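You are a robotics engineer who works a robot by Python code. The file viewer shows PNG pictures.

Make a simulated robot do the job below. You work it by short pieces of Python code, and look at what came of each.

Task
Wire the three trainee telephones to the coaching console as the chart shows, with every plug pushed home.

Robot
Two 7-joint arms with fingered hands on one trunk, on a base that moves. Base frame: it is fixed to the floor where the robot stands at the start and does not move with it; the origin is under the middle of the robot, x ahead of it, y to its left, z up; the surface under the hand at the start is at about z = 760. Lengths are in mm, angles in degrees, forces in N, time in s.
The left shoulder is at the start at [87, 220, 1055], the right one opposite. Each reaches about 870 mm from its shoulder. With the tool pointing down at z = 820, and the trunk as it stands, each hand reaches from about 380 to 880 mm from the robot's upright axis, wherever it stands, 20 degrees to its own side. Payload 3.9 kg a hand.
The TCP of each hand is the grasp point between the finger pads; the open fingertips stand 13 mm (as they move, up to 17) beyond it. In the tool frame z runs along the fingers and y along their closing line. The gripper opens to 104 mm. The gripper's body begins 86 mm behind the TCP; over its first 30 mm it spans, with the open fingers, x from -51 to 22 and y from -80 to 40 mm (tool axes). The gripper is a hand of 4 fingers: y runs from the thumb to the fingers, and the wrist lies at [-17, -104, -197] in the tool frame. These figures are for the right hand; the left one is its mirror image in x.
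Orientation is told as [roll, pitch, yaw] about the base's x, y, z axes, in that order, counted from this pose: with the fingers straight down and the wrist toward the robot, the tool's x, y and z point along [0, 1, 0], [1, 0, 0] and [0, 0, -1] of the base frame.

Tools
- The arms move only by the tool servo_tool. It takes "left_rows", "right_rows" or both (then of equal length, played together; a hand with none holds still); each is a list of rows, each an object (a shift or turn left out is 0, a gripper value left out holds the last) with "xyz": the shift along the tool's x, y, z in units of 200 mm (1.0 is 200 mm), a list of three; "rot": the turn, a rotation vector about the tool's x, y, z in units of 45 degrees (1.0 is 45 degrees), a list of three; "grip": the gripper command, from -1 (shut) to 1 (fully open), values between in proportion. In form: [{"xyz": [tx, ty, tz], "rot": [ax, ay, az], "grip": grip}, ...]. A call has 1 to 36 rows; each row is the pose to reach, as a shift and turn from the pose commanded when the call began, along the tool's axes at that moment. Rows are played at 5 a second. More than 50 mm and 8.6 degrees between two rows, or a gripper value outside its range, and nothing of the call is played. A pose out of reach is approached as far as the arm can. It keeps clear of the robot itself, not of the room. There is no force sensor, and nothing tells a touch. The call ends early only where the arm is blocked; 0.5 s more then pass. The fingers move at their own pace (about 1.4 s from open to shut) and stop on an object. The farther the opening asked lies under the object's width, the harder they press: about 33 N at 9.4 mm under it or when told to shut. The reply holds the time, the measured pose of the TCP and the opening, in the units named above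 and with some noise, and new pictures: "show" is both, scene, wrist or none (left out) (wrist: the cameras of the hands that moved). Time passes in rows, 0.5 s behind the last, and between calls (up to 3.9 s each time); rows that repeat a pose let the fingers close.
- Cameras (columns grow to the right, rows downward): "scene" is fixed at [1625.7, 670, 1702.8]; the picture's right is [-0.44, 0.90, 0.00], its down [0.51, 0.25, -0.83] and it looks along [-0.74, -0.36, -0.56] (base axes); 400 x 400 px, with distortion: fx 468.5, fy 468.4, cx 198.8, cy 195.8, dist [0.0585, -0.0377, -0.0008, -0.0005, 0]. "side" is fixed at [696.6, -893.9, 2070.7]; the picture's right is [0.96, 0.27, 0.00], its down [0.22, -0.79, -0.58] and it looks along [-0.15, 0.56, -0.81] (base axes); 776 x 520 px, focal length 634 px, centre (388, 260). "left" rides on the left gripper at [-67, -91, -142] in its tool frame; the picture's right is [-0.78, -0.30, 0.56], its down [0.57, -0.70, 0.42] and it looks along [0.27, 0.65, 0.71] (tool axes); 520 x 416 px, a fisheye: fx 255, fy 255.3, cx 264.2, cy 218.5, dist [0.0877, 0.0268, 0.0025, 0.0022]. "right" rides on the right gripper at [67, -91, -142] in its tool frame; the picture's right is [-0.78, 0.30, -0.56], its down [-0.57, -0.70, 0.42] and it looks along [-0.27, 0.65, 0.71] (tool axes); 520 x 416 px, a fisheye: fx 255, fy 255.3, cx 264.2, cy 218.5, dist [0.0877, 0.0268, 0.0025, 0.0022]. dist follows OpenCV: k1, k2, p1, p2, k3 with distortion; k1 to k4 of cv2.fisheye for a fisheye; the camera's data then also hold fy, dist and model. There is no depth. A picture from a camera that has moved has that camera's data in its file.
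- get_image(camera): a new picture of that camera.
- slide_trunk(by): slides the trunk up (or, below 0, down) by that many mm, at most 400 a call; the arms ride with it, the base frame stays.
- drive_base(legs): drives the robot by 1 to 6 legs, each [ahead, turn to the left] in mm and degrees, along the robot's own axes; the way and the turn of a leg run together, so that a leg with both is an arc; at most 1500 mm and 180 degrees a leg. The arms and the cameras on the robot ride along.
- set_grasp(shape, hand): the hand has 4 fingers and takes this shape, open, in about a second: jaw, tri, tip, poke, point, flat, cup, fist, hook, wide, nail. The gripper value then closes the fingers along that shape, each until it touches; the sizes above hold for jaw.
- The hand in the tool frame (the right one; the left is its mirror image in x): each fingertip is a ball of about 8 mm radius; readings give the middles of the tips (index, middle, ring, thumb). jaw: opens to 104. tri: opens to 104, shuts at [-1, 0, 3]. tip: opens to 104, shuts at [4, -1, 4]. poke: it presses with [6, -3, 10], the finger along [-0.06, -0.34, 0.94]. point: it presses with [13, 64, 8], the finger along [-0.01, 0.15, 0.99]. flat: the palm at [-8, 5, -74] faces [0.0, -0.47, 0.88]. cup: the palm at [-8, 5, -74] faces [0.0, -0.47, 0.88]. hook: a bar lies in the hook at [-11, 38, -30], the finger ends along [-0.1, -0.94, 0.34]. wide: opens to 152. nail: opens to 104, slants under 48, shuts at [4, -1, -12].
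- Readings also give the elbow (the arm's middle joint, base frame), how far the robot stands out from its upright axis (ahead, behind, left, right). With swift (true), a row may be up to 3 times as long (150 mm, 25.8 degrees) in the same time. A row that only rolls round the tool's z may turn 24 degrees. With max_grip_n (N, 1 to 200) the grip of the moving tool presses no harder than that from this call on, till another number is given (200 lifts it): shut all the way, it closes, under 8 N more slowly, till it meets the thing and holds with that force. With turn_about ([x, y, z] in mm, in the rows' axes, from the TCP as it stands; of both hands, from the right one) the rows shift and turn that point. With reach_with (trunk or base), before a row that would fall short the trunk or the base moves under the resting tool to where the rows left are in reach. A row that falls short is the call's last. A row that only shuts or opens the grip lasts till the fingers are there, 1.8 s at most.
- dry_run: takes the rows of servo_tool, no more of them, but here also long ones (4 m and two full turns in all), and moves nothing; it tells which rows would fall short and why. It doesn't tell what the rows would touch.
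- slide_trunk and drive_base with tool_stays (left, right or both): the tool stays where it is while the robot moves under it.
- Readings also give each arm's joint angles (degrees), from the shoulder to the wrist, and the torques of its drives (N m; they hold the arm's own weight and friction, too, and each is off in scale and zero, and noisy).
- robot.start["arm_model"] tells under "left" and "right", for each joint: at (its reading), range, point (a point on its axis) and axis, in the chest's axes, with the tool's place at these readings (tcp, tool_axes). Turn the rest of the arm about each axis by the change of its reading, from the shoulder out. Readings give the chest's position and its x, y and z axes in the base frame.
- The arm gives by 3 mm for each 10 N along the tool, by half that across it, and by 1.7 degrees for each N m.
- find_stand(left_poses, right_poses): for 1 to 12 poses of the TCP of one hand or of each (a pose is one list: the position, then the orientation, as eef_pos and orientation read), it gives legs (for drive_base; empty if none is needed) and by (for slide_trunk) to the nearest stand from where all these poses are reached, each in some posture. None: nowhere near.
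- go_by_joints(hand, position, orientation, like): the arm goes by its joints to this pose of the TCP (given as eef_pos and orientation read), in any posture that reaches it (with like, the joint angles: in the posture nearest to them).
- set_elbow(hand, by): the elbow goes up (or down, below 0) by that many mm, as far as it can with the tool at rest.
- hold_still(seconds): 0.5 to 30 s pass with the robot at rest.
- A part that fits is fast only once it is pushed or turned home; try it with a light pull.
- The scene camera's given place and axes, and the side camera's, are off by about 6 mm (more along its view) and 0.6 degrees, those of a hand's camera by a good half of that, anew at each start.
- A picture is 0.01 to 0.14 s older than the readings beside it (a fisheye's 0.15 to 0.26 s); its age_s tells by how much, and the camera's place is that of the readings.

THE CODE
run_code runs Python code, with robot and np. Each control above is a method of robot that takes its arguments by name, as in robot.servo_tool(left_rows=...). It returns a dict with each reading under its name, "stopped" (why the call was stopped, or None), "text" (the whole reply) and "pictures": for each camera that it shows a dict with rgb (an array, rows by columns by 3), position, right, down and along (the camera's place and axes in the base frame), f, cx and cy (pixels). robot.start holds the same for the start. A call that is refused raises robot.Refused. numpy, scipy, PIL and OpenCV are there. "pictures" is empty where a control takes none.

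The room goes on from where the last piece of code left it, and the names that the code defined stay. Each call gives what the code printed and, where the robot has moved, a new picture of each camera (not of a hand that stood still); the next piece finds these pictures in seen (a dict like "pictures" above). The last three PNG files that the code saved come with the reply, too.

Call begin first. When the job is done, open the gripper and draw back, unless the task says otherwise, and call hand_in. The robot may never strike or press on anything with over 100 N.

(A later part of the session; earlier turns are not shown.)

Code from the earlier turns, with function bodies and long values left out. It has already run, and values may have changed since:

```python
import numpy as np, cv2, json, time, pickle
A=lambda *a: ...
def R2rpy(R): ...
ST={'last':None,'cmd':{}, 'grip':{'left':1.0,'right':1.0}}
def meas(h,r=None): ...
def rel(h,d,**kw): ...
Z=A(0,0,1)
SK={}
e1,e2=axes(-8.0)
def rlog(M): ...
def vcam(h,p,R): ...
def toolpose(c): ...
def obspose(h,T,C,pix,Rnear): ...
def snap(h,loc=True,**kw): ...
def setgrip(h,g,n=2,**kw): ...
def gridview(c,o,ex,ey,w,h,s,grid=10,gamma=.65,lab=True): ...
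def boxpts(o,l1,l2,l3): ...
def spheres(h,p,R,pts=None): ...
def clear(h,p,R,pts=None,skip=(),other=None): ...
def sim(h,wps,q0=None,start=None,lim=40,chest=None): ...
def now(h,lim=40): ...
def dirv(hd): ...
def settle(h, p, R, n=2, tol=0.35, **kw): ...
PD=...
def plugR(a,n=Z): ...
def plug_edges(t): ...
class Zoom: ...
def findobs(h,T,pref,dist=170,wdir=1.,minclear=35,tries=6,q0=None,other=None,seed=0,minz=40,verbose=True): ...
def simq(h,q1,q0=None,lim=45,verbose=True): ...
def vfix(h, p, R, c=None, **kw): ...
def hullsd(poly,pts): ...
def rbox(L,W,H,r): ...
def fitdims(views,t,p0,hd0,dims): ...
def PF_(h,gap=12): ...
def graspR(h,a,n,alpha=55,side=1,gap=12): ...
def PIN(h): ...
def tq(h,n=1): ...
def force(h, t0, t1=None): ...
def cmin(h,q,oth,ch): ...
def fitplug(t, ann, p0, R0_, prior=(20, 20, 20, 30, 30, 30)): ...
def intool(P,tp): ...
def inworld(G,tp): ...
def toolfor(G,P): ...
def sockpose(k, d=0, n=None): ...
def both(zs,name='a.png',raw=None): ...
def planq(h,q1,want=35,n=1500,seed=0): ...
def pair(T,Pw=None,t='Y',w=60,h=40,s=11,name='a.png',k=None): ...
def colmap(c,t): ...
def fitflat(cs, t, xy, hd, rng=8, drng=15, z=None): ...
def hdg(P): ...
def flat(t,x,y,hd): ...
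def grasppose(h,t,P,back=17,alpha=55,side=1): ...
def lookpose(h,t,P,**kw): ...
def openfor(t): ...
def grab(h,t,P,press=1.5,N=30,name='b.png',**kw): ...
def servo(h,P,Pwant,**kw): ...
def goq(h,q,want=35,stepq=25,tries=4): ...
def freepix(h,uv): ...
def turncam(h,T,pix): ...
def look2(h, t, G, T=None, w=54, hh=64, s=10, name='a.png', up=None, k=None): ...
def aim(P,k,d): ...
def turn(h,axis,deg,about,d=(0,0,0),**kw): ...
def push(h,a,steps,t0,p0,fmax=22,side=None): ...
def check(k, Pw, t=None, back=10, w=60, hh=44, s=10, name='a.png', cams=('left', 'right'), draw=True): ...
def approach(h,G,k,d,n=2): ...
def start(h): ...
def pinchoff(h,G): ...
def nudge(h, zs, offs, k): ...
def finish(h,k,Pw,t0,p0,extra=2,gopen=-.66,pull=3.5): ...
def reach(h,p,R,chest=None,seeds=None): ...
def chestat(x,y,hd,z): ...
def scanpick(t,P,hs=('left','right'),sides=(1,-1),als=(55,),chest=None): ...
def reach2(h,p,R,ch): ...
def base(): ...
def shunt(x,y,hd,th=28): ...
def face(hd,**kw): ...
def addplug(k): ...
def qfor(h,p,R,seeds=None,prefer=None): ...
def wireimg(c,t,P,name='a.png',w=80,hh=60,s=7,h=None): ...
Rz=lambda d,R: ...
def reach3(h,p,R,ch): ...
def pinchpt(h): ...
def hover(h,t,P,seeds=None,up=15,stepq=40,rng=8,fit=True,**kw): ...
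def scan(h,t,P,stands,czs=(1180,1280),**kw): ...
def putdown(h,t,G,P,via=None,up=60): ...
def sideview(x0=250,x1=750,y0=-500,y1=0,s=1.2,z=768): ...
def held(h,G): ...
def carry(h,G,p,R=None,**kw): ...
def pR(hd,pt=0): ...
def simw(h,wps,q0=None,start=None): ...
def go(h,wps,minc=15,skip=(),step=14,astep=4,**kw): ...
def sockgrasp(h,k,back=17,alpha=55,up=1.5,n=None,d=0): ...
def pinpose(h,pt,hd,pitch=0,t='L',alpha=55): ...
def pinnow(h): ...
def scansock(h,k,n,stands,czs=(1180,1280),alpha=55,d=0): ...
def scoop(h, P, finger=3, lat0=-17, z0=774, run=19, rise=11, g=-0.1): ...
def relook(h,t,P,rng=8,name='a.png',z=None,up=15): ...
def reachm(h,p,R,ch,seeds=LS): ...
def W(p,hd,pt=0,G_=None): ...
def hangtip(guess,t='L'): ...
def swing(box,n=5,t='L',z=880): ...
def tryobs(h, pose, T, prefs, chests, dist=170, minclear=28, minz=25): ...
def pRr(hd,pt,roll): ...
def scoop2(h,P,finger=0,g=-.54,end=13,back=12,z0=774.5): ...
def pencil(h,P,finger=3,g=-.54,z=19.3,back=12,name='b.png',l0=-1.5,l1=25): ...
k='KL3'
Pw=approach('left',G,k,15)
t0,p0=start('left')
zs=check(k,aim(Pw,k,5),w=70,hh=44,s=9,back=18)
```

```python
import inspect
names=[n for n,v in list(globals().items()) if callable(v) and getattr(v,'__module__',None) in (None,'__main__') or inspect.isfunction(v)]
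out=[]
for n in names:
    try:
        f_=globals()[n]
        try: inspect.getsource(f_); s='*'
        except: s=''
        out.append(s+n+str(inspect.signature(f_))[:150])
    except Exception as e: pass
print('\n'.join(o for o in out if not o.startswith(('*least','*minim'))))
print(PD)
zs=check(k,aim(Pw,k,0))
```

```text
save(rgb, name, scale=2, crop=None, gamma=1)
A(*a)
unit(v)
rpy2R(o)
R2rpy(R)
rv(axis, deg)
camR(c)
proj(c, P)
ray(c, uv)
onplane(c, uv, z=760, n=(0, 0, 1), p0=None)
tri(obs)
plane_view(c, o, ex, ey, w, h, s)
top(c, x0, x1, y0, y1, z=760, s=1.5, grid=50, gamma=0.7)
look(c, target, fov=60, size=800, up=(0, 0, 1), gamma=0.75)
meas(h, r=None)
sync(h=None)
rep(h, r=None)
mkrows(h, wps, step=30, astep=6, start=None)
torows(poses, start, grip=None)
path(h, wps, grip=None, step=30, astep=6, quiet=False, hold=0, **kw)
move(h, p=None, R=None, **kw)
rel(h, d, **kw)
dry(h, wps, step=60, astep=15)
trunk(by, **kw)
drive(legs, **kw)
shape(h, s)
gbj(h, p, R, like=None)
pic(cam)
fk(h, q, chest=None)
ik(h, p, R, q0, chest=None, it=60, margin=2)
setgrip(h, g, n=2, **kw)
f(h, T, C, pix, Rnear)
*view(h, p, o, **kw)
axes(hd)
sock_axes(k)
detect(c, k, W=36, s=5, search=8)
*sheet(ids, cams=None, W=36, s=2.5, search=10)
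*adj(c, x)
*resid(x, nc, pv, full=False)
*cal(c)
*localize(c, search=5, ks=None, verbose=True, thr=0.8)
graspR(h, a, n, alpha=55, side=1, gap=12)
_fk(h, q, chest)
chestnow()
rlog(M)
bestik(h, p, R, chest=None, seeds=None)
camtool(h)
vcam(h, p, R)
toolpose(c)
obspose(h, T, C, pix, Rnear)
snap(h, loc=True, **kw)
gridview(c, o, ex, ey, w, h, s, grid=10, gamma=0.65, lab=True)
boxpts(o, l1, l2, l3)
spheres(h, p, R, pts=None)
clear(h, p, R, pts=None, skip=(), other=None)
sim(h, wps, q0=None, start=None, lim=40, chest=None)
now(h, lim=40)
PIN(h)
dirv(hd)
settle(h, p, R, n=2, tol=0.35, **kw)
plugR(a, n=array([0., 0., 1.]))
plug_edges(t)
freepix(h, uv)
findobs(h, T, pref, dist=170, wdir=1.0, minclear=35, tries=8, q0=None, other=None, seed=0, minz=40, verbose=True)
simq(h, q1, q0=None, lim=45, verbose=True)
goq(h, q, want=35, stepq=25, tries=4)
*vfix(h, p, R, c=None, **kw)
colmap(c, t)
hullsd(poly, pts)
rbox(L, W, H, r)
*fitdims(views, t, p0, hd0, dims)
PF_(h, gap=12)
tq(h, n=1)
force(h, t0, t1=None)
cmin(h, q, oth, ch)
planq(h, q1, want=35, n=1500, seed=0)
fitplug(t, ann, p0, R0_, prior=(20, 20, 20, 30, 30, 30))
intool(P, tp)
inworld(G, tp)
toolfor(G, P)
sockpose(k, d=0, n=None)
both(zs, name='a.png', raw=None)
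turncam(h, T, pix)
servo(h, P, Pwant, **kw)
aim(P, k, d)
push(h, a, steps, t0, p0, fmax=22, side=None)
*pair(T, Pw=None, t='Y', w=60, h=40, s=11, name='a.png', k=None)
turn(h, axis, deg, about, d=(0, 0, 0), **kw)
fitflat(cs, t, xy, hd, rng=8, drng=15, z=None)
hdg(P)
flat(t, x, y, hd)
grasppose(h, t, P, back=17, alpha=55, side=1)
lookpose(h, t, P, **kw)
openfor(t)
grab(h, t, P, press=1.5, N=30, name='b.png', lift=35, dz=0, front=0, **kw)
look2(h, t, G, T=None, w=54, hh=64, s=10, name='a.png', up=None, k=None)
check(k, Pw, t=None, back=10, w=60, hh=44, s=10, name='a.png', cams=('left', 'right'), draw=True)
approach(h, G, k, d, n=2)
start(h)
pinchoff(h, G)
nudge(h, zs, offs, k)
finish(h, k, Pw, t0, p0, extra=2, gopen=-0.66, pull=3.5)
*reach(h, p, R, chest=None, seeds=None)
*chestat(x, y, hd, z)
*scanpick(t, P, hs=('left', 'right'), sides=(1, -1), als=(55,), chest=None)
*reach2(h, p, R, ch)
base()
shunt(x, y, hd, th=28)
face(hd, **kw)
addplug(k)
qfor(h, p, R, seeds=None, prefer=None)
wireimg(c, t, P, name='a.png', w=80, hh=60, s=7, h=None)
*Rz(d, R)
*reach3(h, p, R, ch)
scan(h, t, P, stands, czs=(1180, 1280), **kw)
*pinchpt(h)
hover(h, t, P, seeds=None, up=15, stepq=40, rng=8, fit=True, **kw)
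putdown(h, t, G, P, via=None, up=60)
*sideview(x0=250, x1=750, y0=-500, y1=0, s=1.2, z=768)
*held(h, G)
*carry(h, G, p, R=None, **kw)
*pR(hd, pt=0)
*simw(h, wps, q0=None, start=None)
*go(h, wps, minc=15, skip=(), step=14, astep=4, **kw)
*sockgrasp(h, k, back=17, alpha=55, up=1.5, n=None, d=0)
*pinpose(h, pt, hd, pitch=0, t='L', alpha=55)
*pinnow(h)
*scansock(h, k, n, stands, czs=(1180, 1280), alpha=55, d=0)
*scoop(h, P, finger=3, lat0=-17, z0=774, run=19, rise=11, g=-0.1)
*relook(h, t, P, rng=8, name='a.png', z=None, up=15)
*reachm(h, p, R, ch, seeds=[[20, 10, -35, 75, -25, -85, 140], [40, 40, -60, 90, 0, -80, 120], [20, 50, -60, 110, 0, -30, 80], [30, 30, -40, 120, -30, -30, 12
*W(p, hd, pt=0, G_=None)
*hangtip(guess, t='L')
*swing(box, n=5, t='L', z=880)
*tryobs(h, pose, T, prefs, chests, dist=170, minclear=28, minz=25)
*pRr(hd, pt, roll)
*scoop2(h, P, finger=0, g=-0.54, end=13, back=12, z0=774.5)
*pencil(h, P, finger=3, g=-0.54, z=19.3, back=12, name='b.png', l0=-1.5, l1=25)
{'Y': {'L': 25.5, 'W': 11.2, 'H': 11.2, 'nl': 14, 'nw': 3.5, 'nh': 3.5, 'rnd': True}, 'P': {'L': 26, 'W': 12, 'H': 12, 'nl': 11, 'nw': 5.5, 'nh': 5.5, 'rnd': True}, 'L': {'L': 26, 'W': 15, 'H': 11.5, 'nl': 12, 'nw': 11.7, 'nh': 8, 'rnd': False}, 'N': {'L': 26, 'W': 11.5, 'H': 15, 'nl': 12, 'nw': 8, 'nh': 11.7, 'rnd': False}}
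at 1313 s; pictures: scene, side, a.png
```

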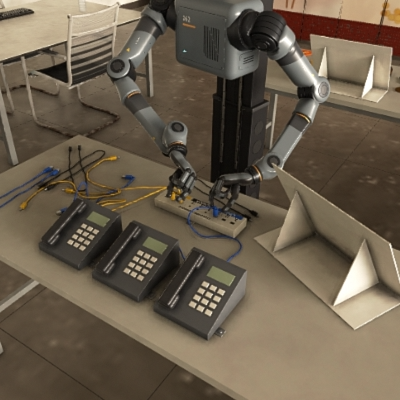

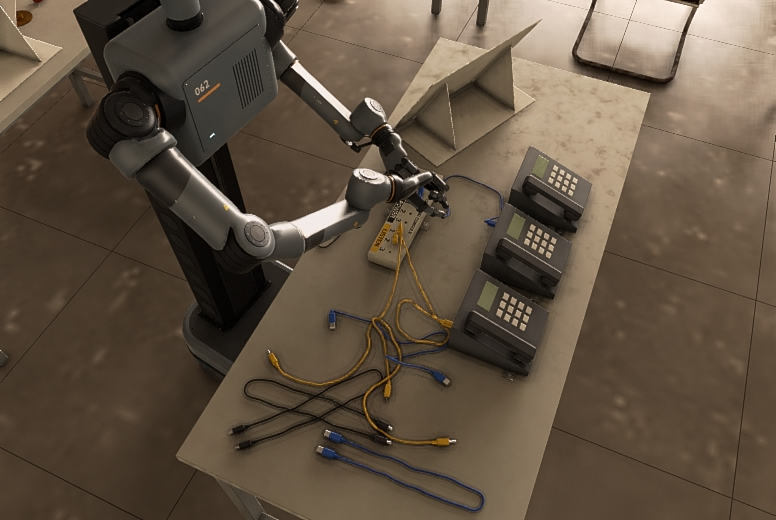

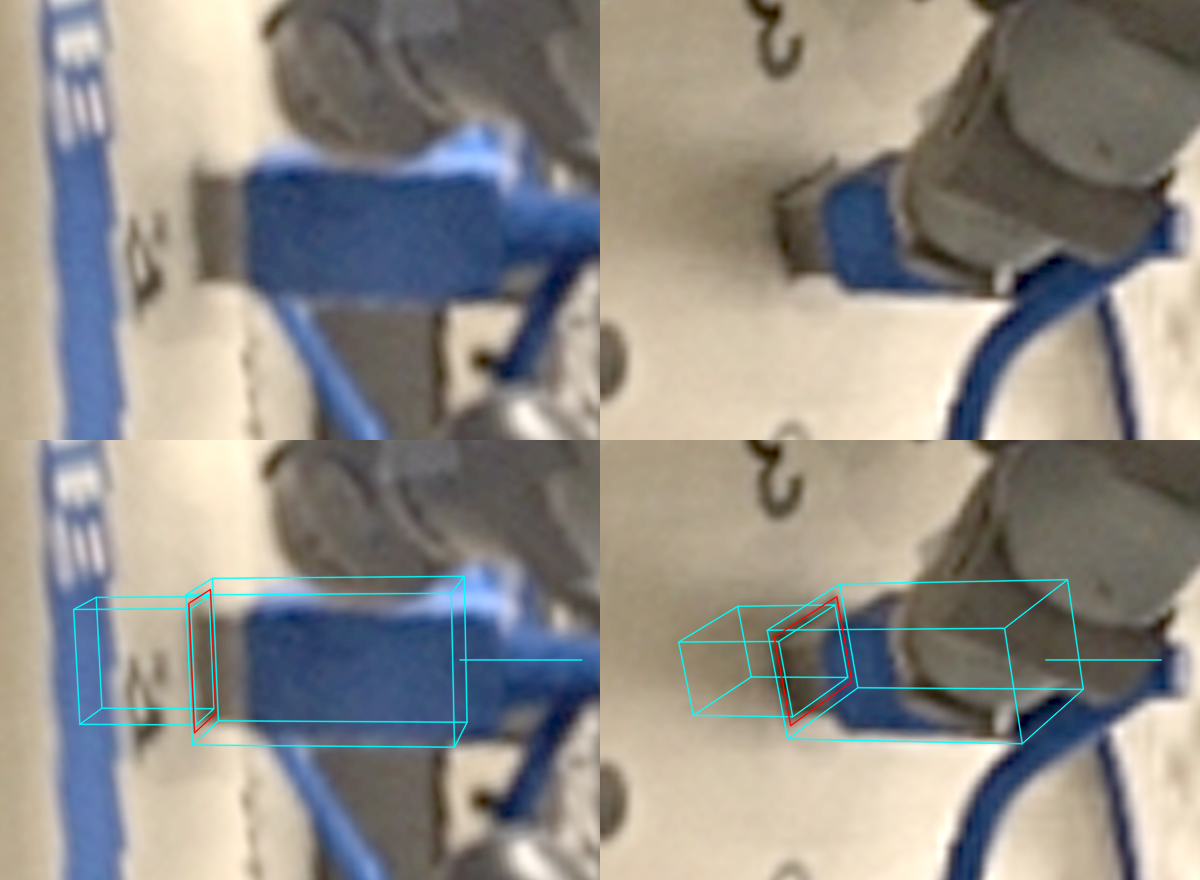

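```python
print('PIN',PIN('left'),PIN('right'),PF_('left'))
p,R=meas('left'); print(p,R2rpy(R), pinchpt('left'))
print(SK['KL3'], sockpose('KL3',5.3,-e1))
for al in (51,55):
    pp,RR=sockgrasp('left','KL3',n=-e1,alpha=al,d=5.3,back=17); print(al,pp,R2rpy(RR), np.degrees(np.linalg.norm(rlog(RR@R.T))))
```

```text
PIN [-4.  -0.8  3.4] [ 4.  -0.8  3.4] [[-0.96 -0.27  0.01]
 [-0.27  0.96 -0.04]
 [-0.    0.04  1.  ]]
[467.3 199.8 823.4] [ 43.1 -23.4 -73.5] [467.02 197.71 819.61]
[483.94 196.52 794.3 ] (array([483.94, 196.52, 799.6 ]), array([[-0.  , -0.14, -0.99],
       [-0.  , -0.99,  0.14],
       [-1.  ,  0.  ,  0.  ]]))
51 [482.45 197.19 821.89] [ 49.68 -13.65 -89.71] 18.230413845149048
55 [482.09 197.24 821.87] [ 53.76 -14.19 -90.7 ] 19.344999056332718
at 1313 s; pictures: none, as the robot has not moved
```

```python
h='left'
pp,RR=sockgrasp('left','KL3',n=-e1,alpha=51,d=5.3,back=35,up=0.5)
go(h,[(pp-e1*18,RR)],skip=('console','plug'),step=5,astep=3,quiet=True)
c=snap(h,verbose=False)
vfix(h,pp-e1*18,RR,c,step=5)
zs=check(k,aim(Pw,k,5.3),back=22,w=70,hh=52,s=8)
now(h)
```

```text
sim left err 0 margin 24 [-41.  36.  -6. 103. -44.  30.   8.] {'console': (18, 'hand5')}
vfix d [-1.88  0.08 -0.12] [-0.24  0.17 -0.06]
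left clear {'console': (31, 'hand5')}
at 1316 s; pictures: scene, left, side, a.png
```

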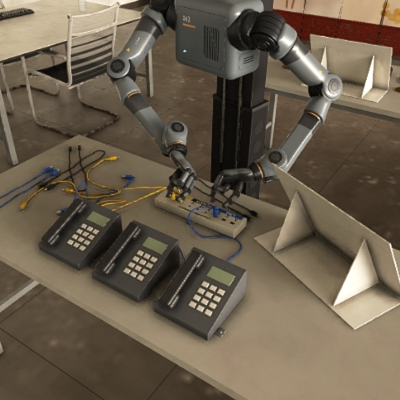

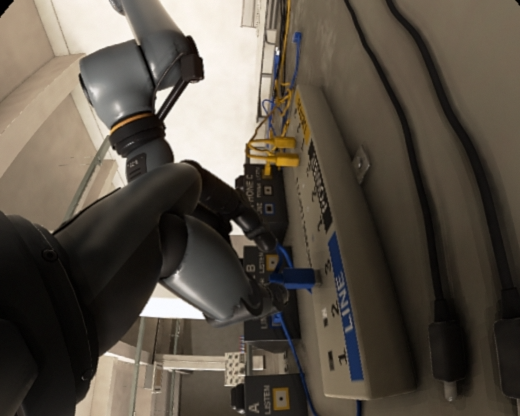

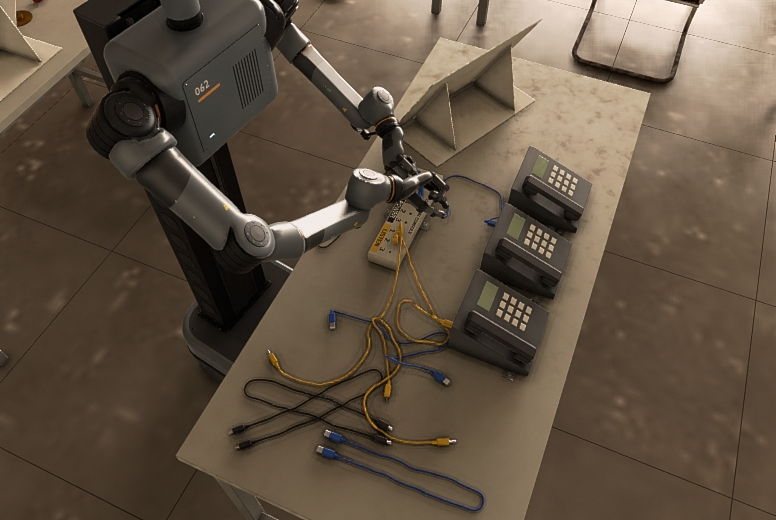

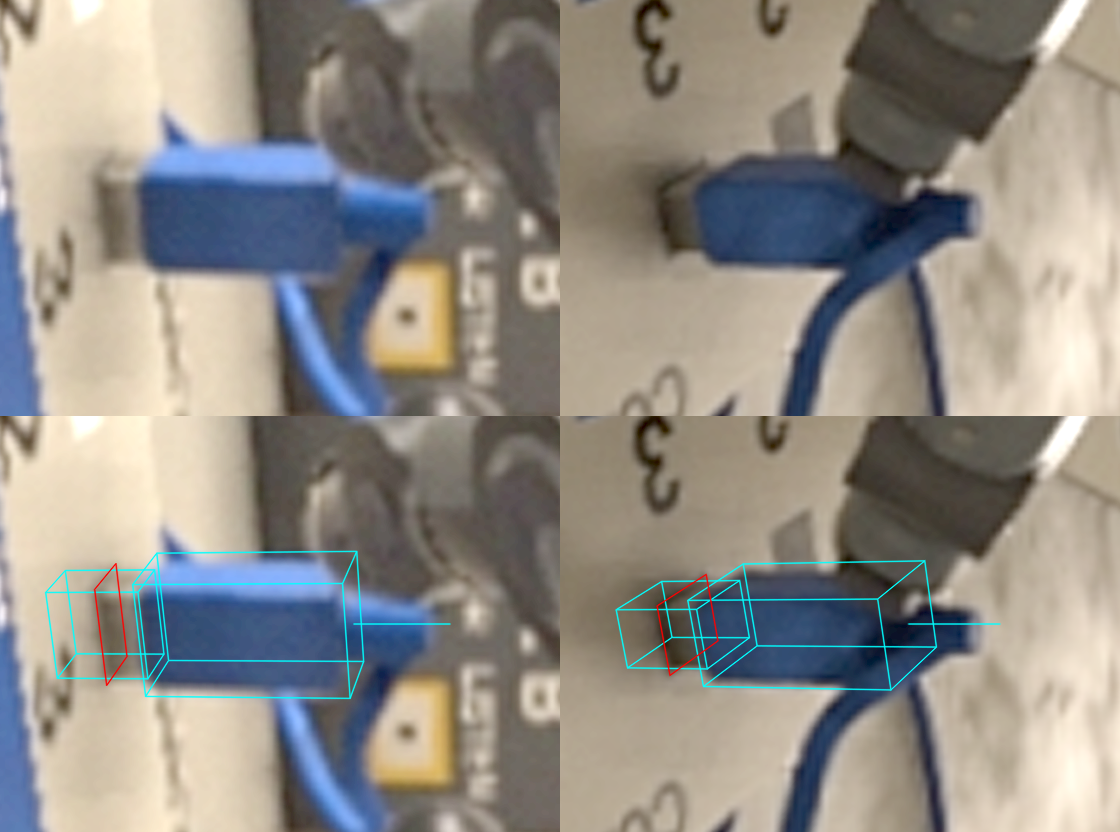

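```python
pp,RR=sockgrasp('left','KL3',n=-e1,alpha=51,d=5.3,back=33.5,up=0.5)
t0=tq(h,2)
vfix(h,pp,RR,step=4)
vfix(h,pp,RR,step=4)
print(force(h,t0))
r=setgrip(h,-.8,n=4,max_grip_n=10); print(r['left_finger_gap'],force(h,t0))
zs=check(k,aim(Pw,k,5.3),back=22,w=70,hh=52,s=8)
```

```text
vfix d [17.43 -1.93 -1.82] [ 0.44 -0.08 -0.08]
vfix d [-0.66 -1.48  0.78] [-0.19  0.15 -0.04]
[-1.18  0.9   0.87]
9.2 [-1.49  1.12  0.59]
at 1323 s; pictures: scene, left, side, a.png
```

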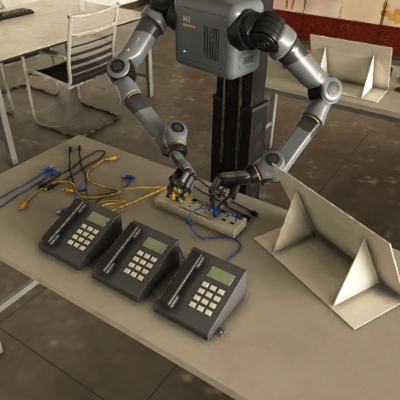

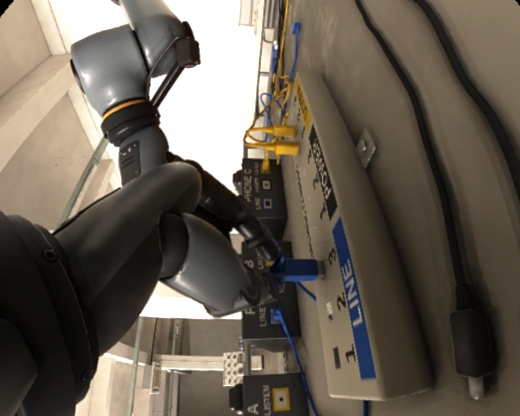

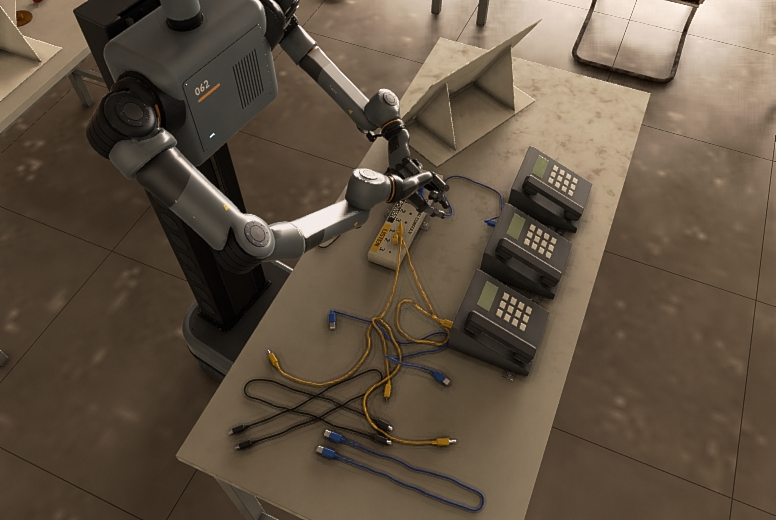

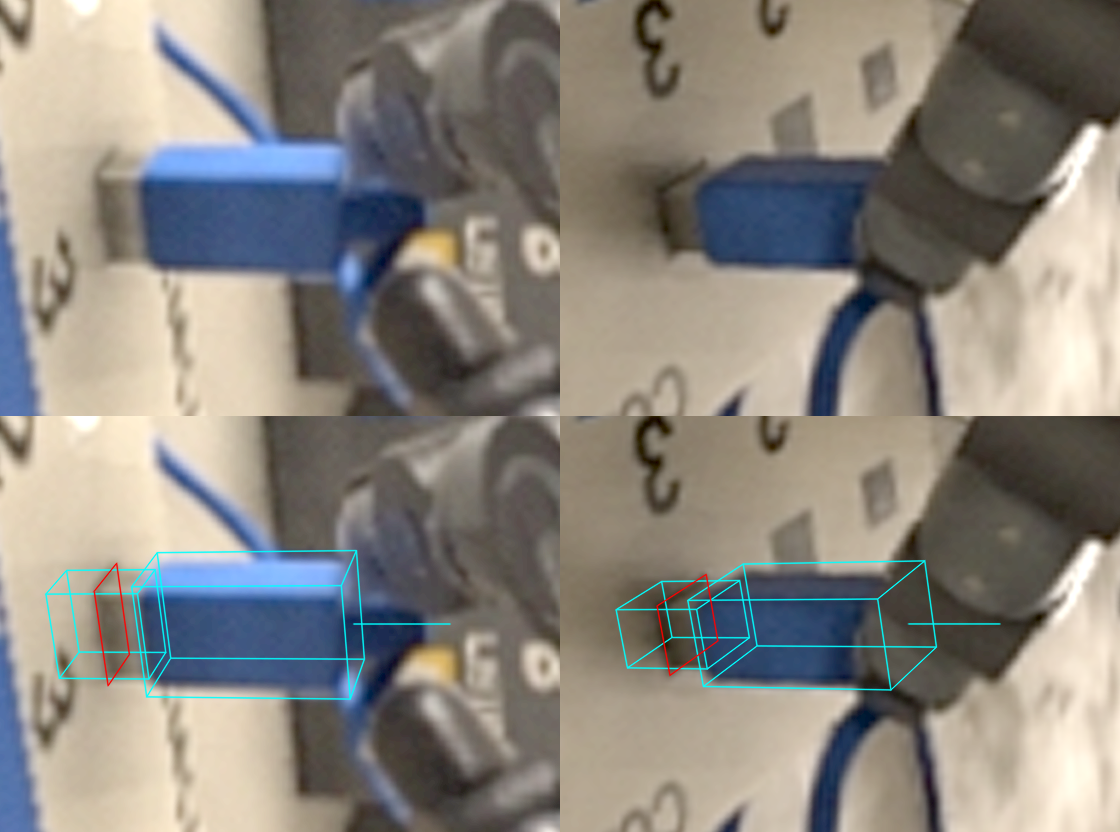

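```python
r=setgrip(h,-1,n=4,max_grip_n=12); print(r['left_finger_gap'],force(h,t0))
t0,p0=start(h)
push(h,-Z,[2,2,1.5,1.5,1.5,1.5],t0,p0,fmax=17)
zs=check(k,aim(Pw,k,0),back=18,w=70,hh=52,s=8)
```

```text
0.0 [-4.71  1.21  1.42]
cmd 2.0 meas 0.7 side [-0.6 -0.8  0. ] F [ 2. -0.  2.] gap 0.0
cmd 4.0 meas 2.2 side [-0.6  0.2  0. ] F [ 1. -1.  4.] gap 0.0
cmd 5.5 meas 1.9 side [-0.4 -0.6  0. ] F [ 1. -0.  6.] gap 0.0
cmd 7.0 meas 2.5 side [0.6 0.1 0. ] F [-1.  1.  9.] gap 0.0
cmd 8.5 meas 2.7 side [0.7 0.4 0. ] F [-0. -1. 10.] gap 0.0
cmd 10.0 meas 4.3 side [-1.1 -1.   0. ] F [ 1. -2. 11.] gap 0.0
at 1330 s; pictures: scene, left, side, a.png
```

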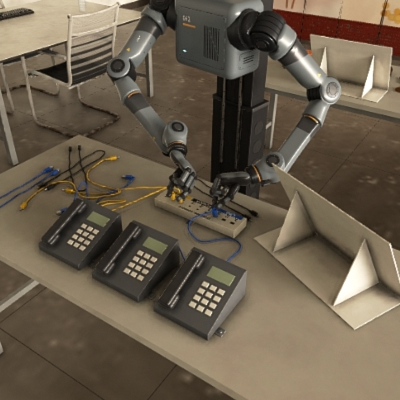

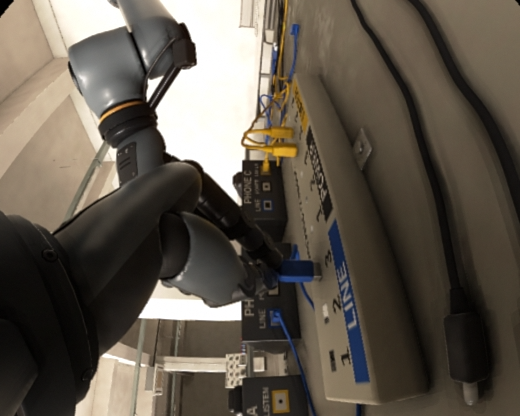

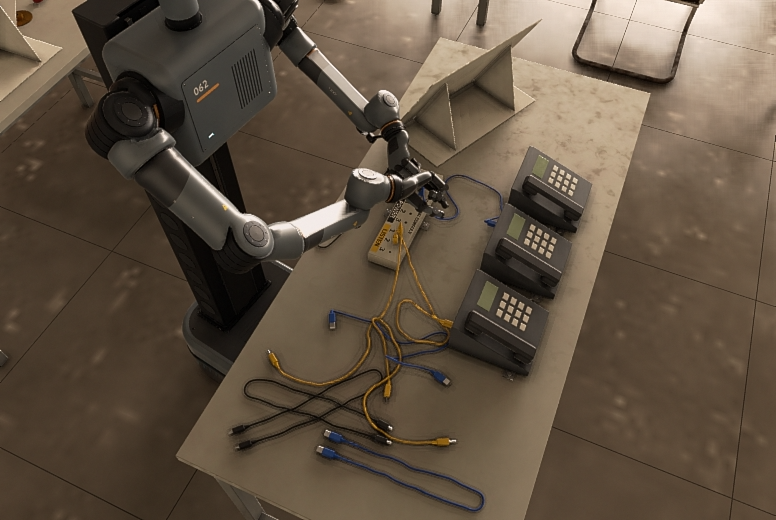

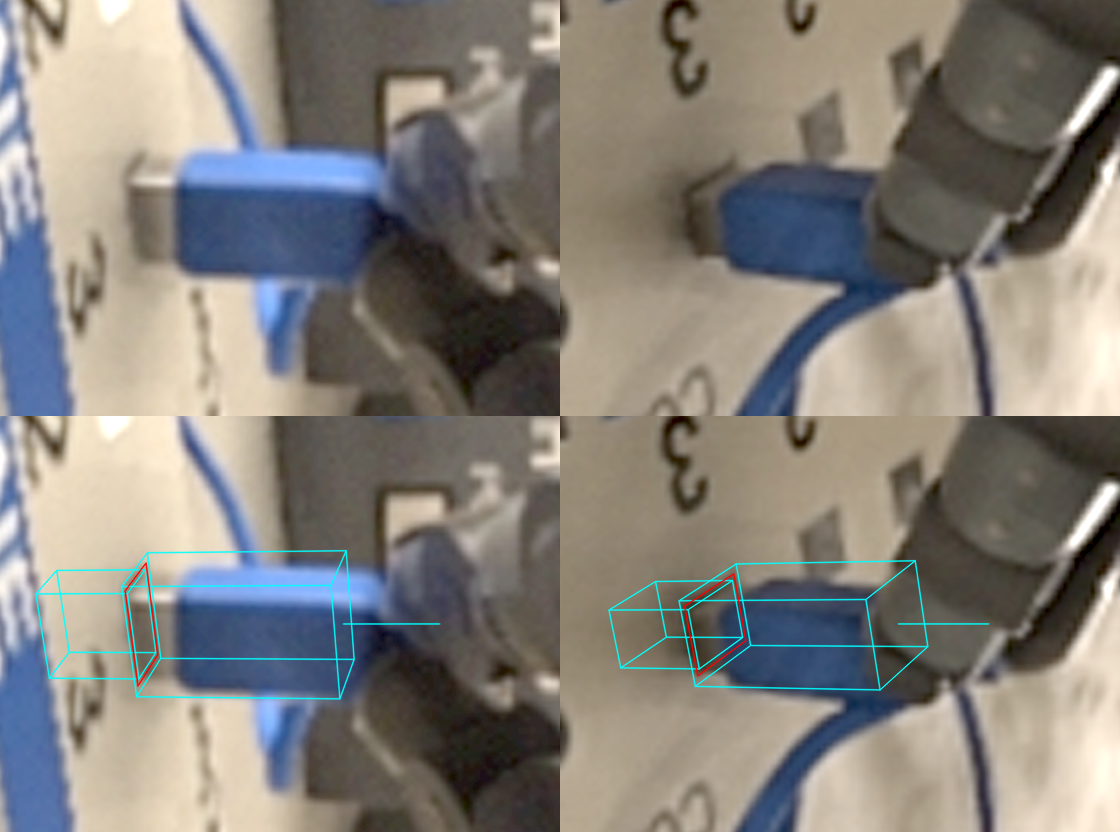

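```python
rel(h,-e1*1.5,quiet=True,hold=1); print(force(h,t0))
push(h,-Z,[1.5,1.5,1.5,1.5],t0,p0,fmax=18)
zs=check(k,aim(Pw,k,0),back=18,w=70,hh=52,s=8)
```

```text
[ 0.96 -0.87 11.35]
cmd 11.5 meas 4.9 side [-2.4 -1.5  0. ] F [ 1.  0. 14.] gap 0.0
cmd 13.0 meas 4.1 side [-1.8 -1.8  0. ] F [ 1.  0. 16.] gap 0.0
cmd 14.5 meas 4.5 side [-1.7 -1.9  0. ] F [-0.  0. 21.] gap 0.0
force limit
at 1333 s; pictures: scene, side, a.png
```

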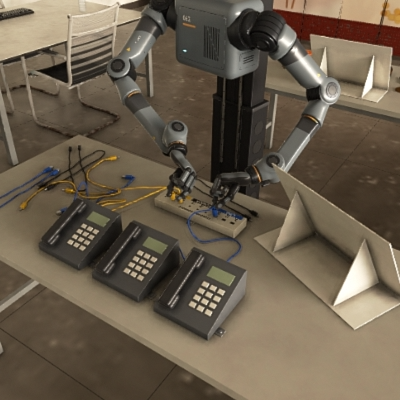

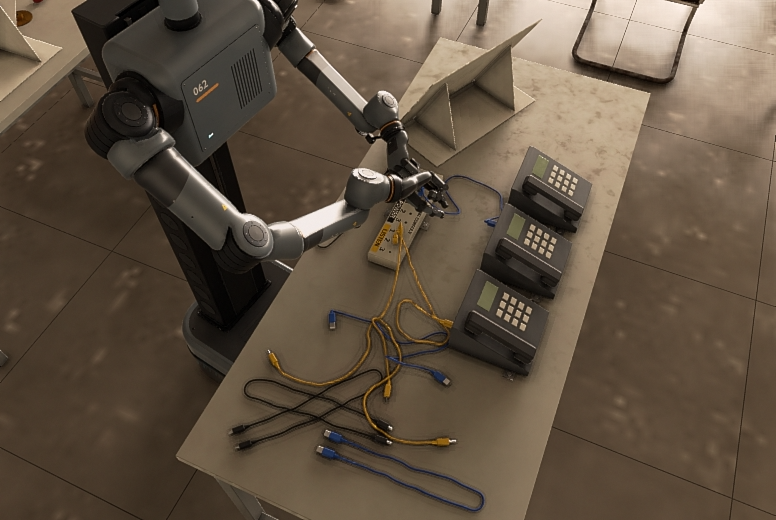

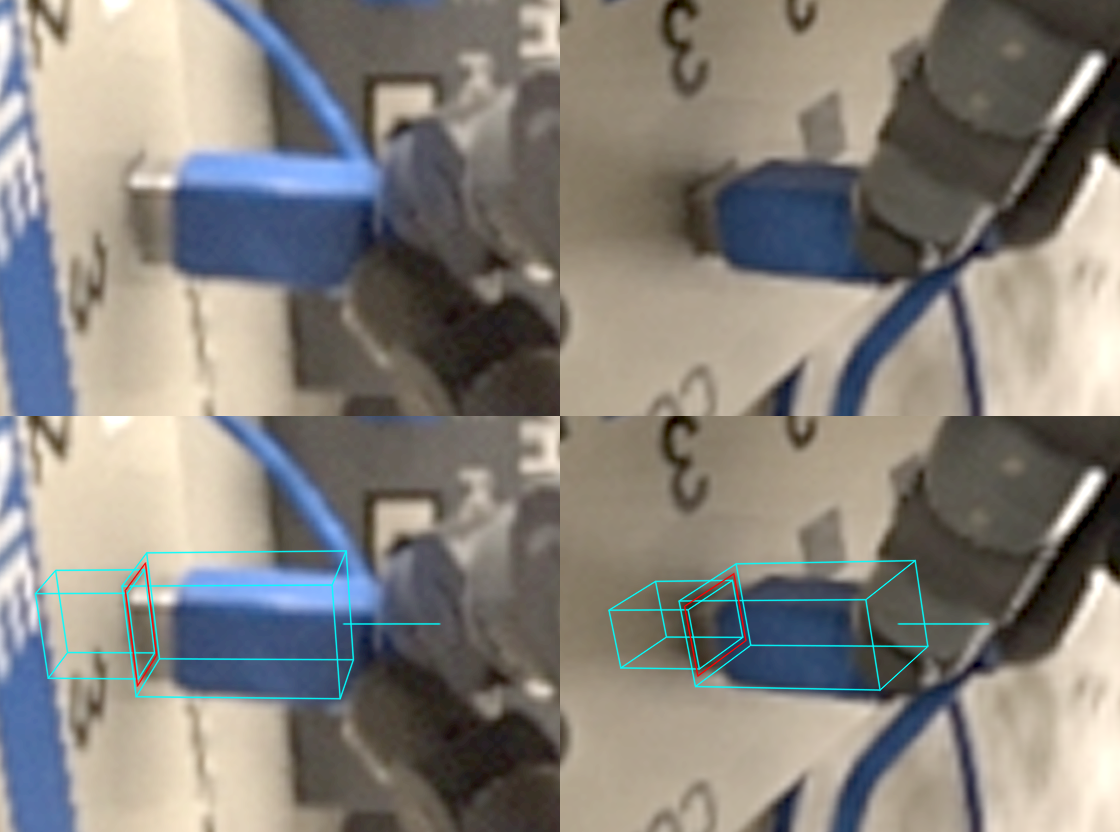

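```python
rel(h,Z*11,step=2,quiet=True,hold=1); print(force(h,t0))
cl=snap(h,verbose=False); cr=snap('right',verbose=False)
Pk=sockpose(k,5.3,-e1)
zs=[Zoom(c_,Pk[0]+Z*22,w=60,h=64,s=11) for c_ in (cl,cr)]
both(zs)
tp=toolpose(cl); print('pin rel',Pk[1].T@(tp[0]+tp[1]@PIN(h)-Pk[0]))
tips=A(ST['last']['left_fingertips']); print(tips)
print([np.round(Pk[1].T@(tp[0]+tp[1]@x-Pk[0]),1) for x in tips])
```

```text
[ 2.59 -2.27 -0.53]
pin rel [-31.58   0.2    5.01]
[[ -6.7   2.4   4.2]
 [ 10.9  -4.  -52.1]
 [ 30.2  -6.4 -58.6]
 [  1.5  -5.    1.4]]
[array([-29.8,   4. ,   5.6]), array([-76.9,  -9.3,  39.2]), array([-94.7, -17.1,  32.7]), array([-35.9,  -5.4,   3.7])]
at 1335 s; pictures: scene, side, a.png
```

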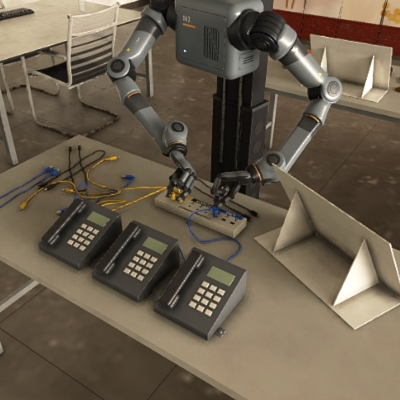

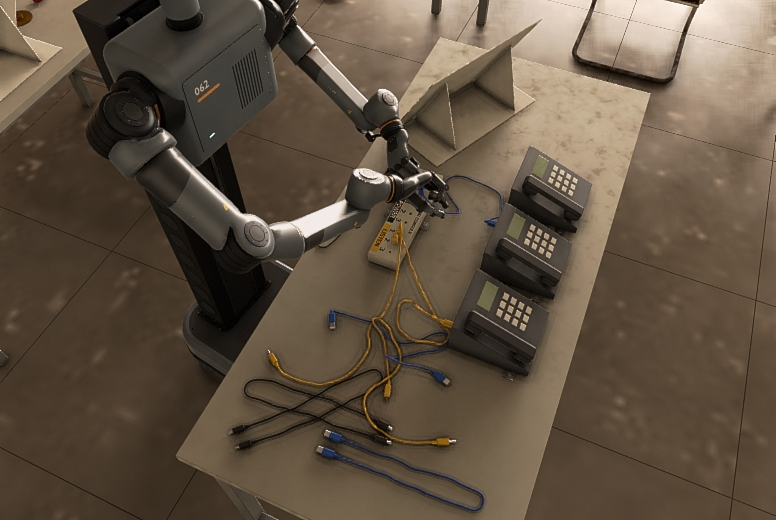

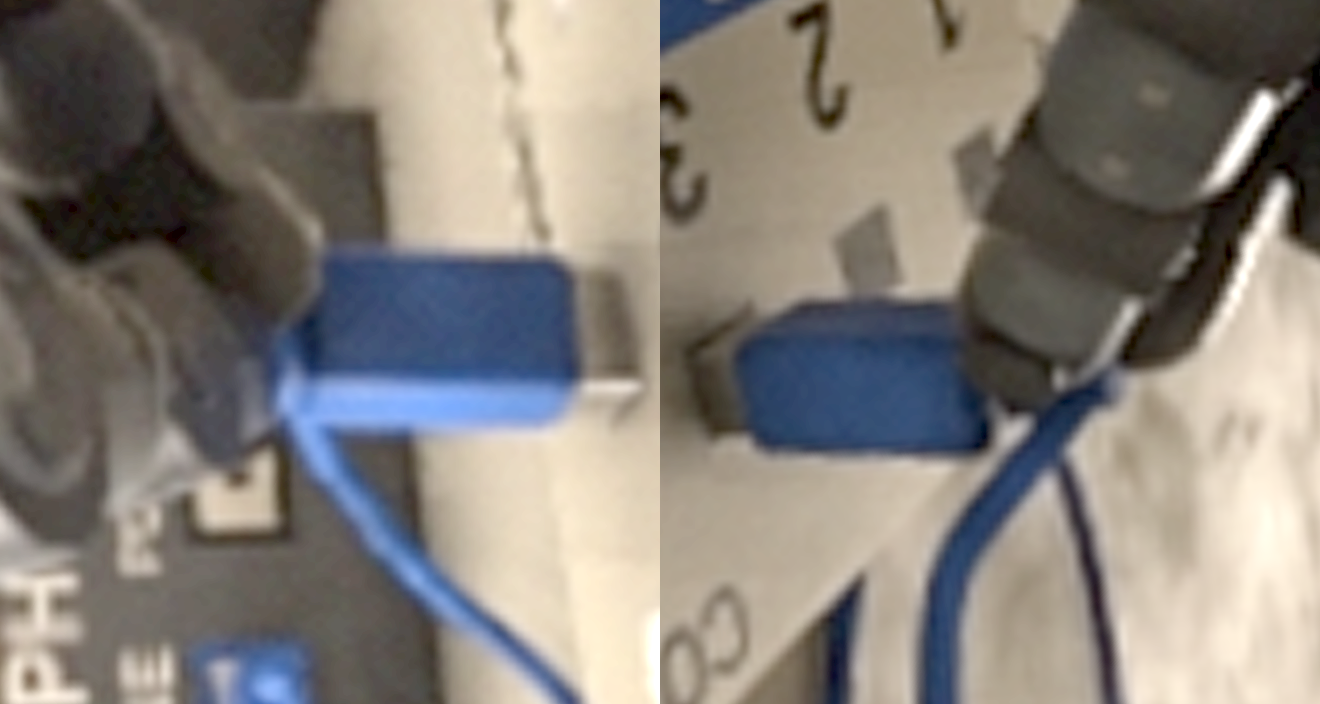

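```python
setgrip(h,-.56,n=3,max_grip_n=200)
pp,RR=sockgrasp('left','KL3',n=-e1,alpha=53,d=5.3,back=18,up=0)
c=snap(h,verbose=False)
print(simw(h,[(pp,RR)]))
vfix(h,pp+Z*14-e1*4,RR,c,step=4)
t0=tq(h,2)
vfix(h,pp,RR,step=3)
vfix(h,pp,RR,step=3)
print(force(h,t0))
cl=snap(h,verbose=False); cr=snap('right',verbose=False)
tp=toolpose(cl); tips=A(ST['last']['left_fingertips'])
print([np.round(Pk[1].T@(tp[0]+tp[1]@x-Pk[0]),1) for x in tips[[0,3]]])
zs=[Zoom(c_,Pk[0]+Z*15,w=60,h=64,s=11) for c_ in (cl,cr)]
both(zs)
```

```text
(array([-36.82,  32.8 ,  -6.75,  96.81, -43.22,  31.72,   4.55]), np.float64(3.6035897852063155e-13), 29.17636842821009, {'chart': (38, 'hand17'), 'console': (13, 'hand5'), 'phoneA': (210, 'hand0'), 'hsA': (224, 'hand0'), 'phoneB': (210, 'hand0'), 'hsB': (224, 'hand0'), 'phoneC': (210, 'hand0'), 'hsC': (268, 'hand2'), 'plugKY2': (116, 'hand2'), 'plugCY': (285, 'hand2'), 'plugKY1': (84, 'hand2'), 'plugBL': (165, 'hand0'), 'table': (49, 'hand18'), 'other': (49, 'hand11/hand4')})
vfix d [-0.65  0.42  1.1 ] [-0.35 -2.16  0.08]
vfix d [  4.41  -0.32 -14.23] [ 0.12 -0.08  0.02]
vfix d [0.18 0.7  1.18] [ 0.13  0.   -0.01]
[ 1.53 -0.8  -0.63]
[array([-20. ,  20.5,  -1.2]), array([-16.2, -19.4,  -0.3])]
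at 1342 s; pictures: scene, left, side, a.png
```

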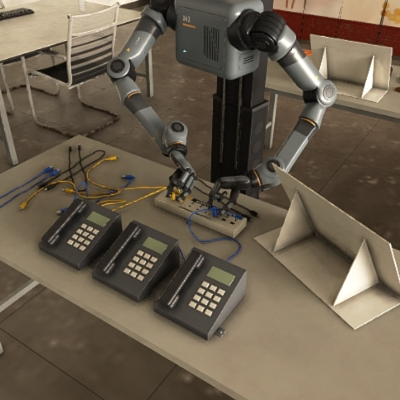

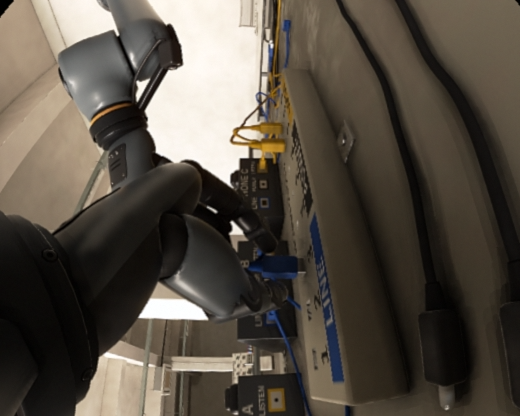

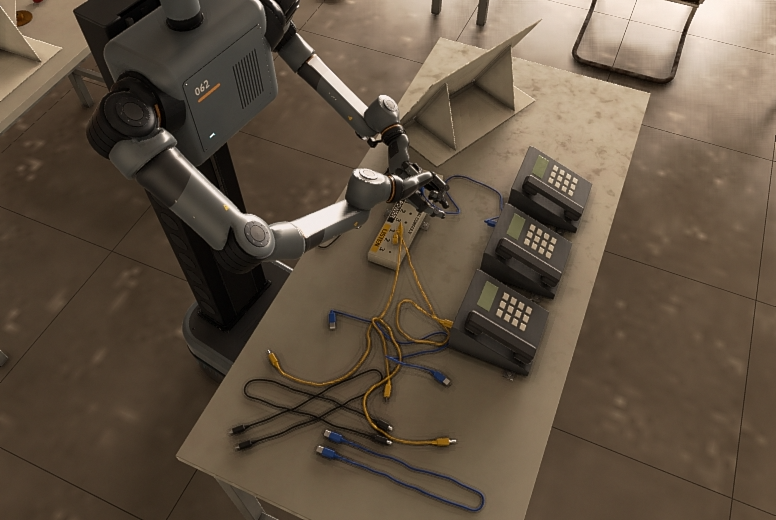

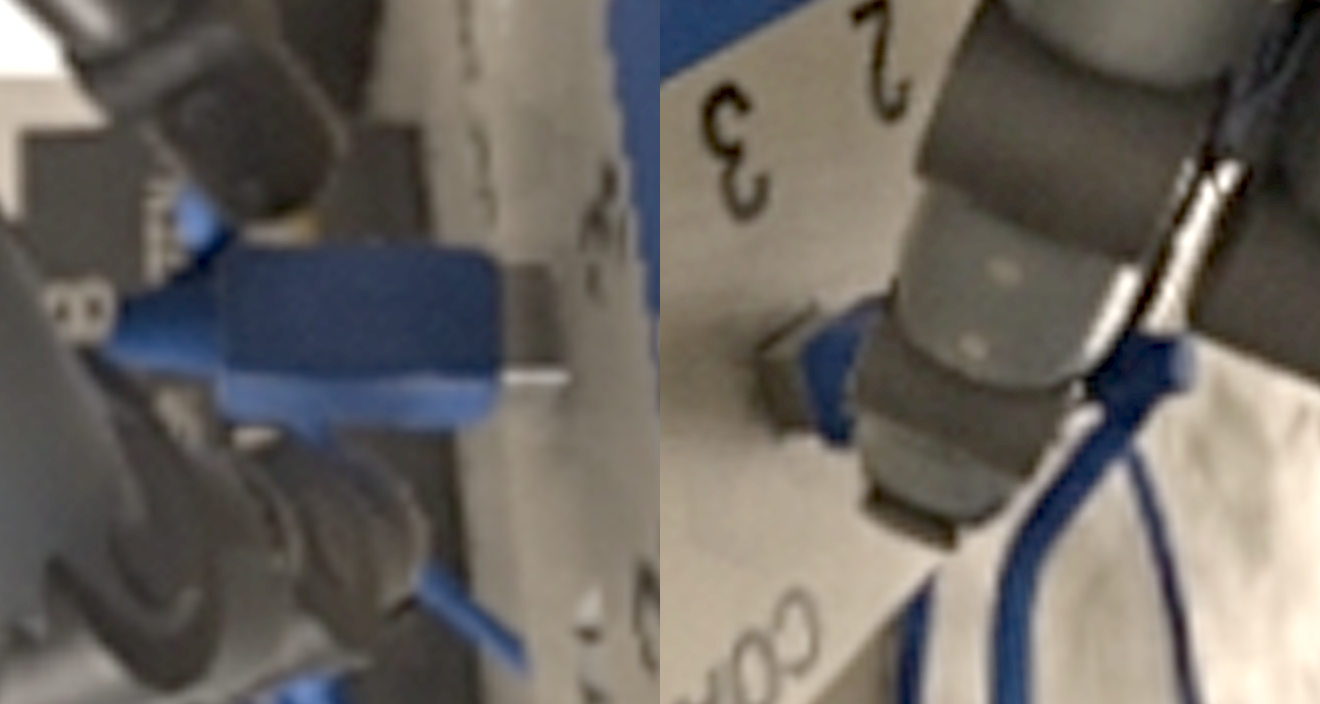

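```python
r=setgrip(h,-1,n=3,max_grip_n=30); print(r['left_finger_gap'],force(h,t0))
zs=check(k,aim(Pw,k,5.3),back=12)
tp=toolpose(snap(h,verbose=False)); tips=A(ST['last']['left_fingertips'])
print([np.round(Pk[1].T@(tp[0]+tp[1]@x-Pk[0]),1) for x in tips[[0,3]]])
```

```text
10.8 [-1.17 -0.85 -3.74]
[array([-18. ,  13.5,   0.9]), array([-19.8, -10. ,  -1.7])]
at 1345 s; pictures: scene, left, side, a.png
```

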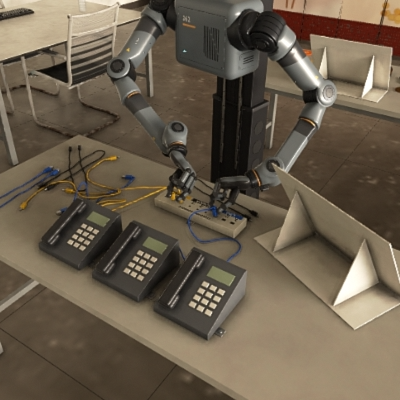

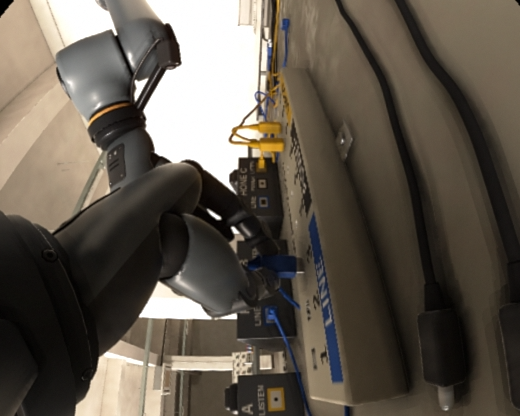

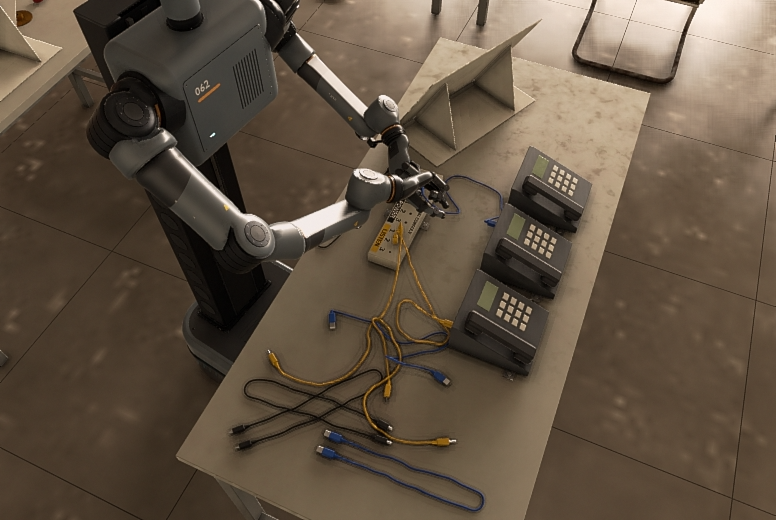

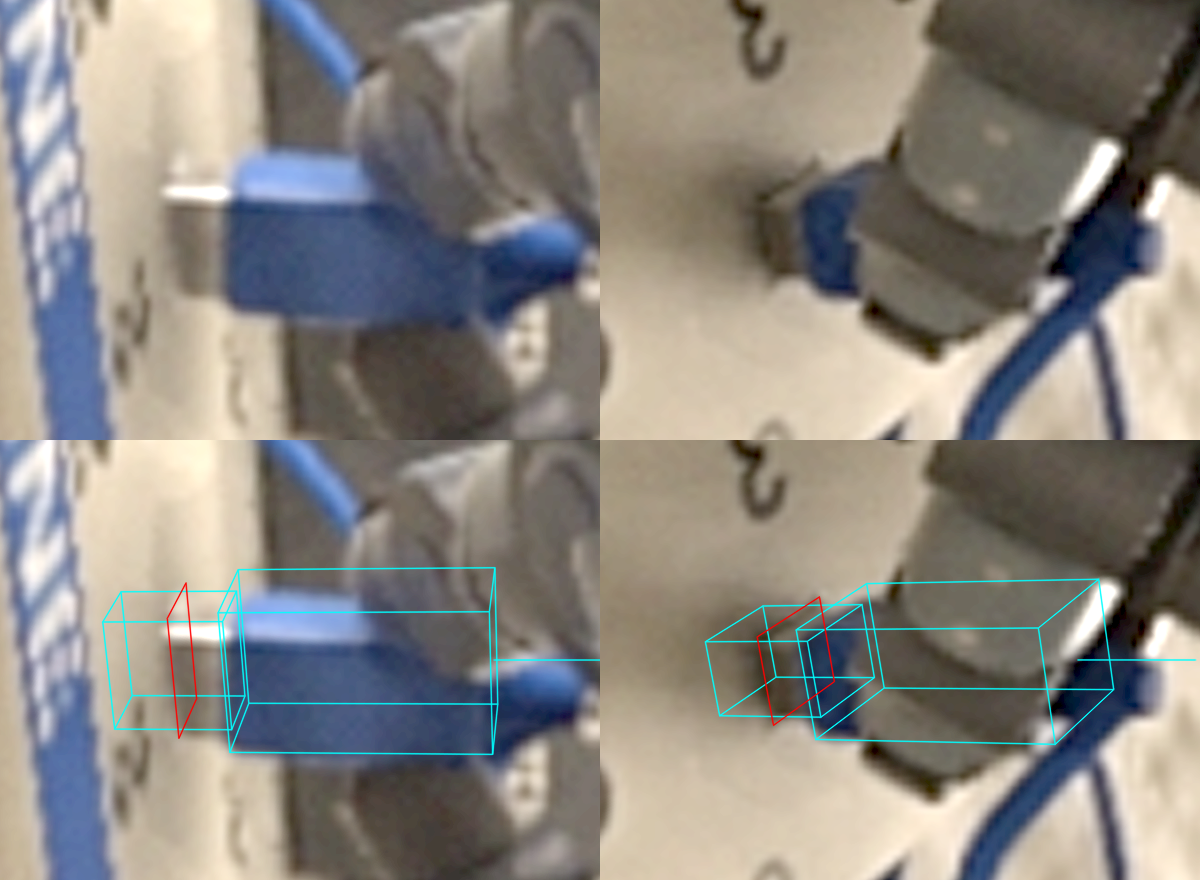

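```python
nudge(h,zs,[6,12],k)
t0,p0=start(h)
push(h,-Z,[2,2,2,1.5,1.5,1.5,1.5],t0,p0,fmax=14)
zs=check(k,aim(Pw,k,0),back=12)
```

```text
nudge [-0.75  1.17  0.  ]
cmd 2.0 meas 0.0 side [0. 0. 0.] F [-1.  1.  3.] gap 10.8
cmd 4.0 meas 0.5 side [-0.1 -0.2  0. ] F [-1.  1.  8.] gap 10.8
cmd 6.0 meas 0.2 side [0.5 0.4 0. ] F [ 0.  0. 12.] gap 10.8
cmd 7.5 meas 1.5 side [0.1 0.3 0. ] F [-1.  1. 14.] gap 10.8
force limit
at 1350 s; pictures: scene, side, a.png
```

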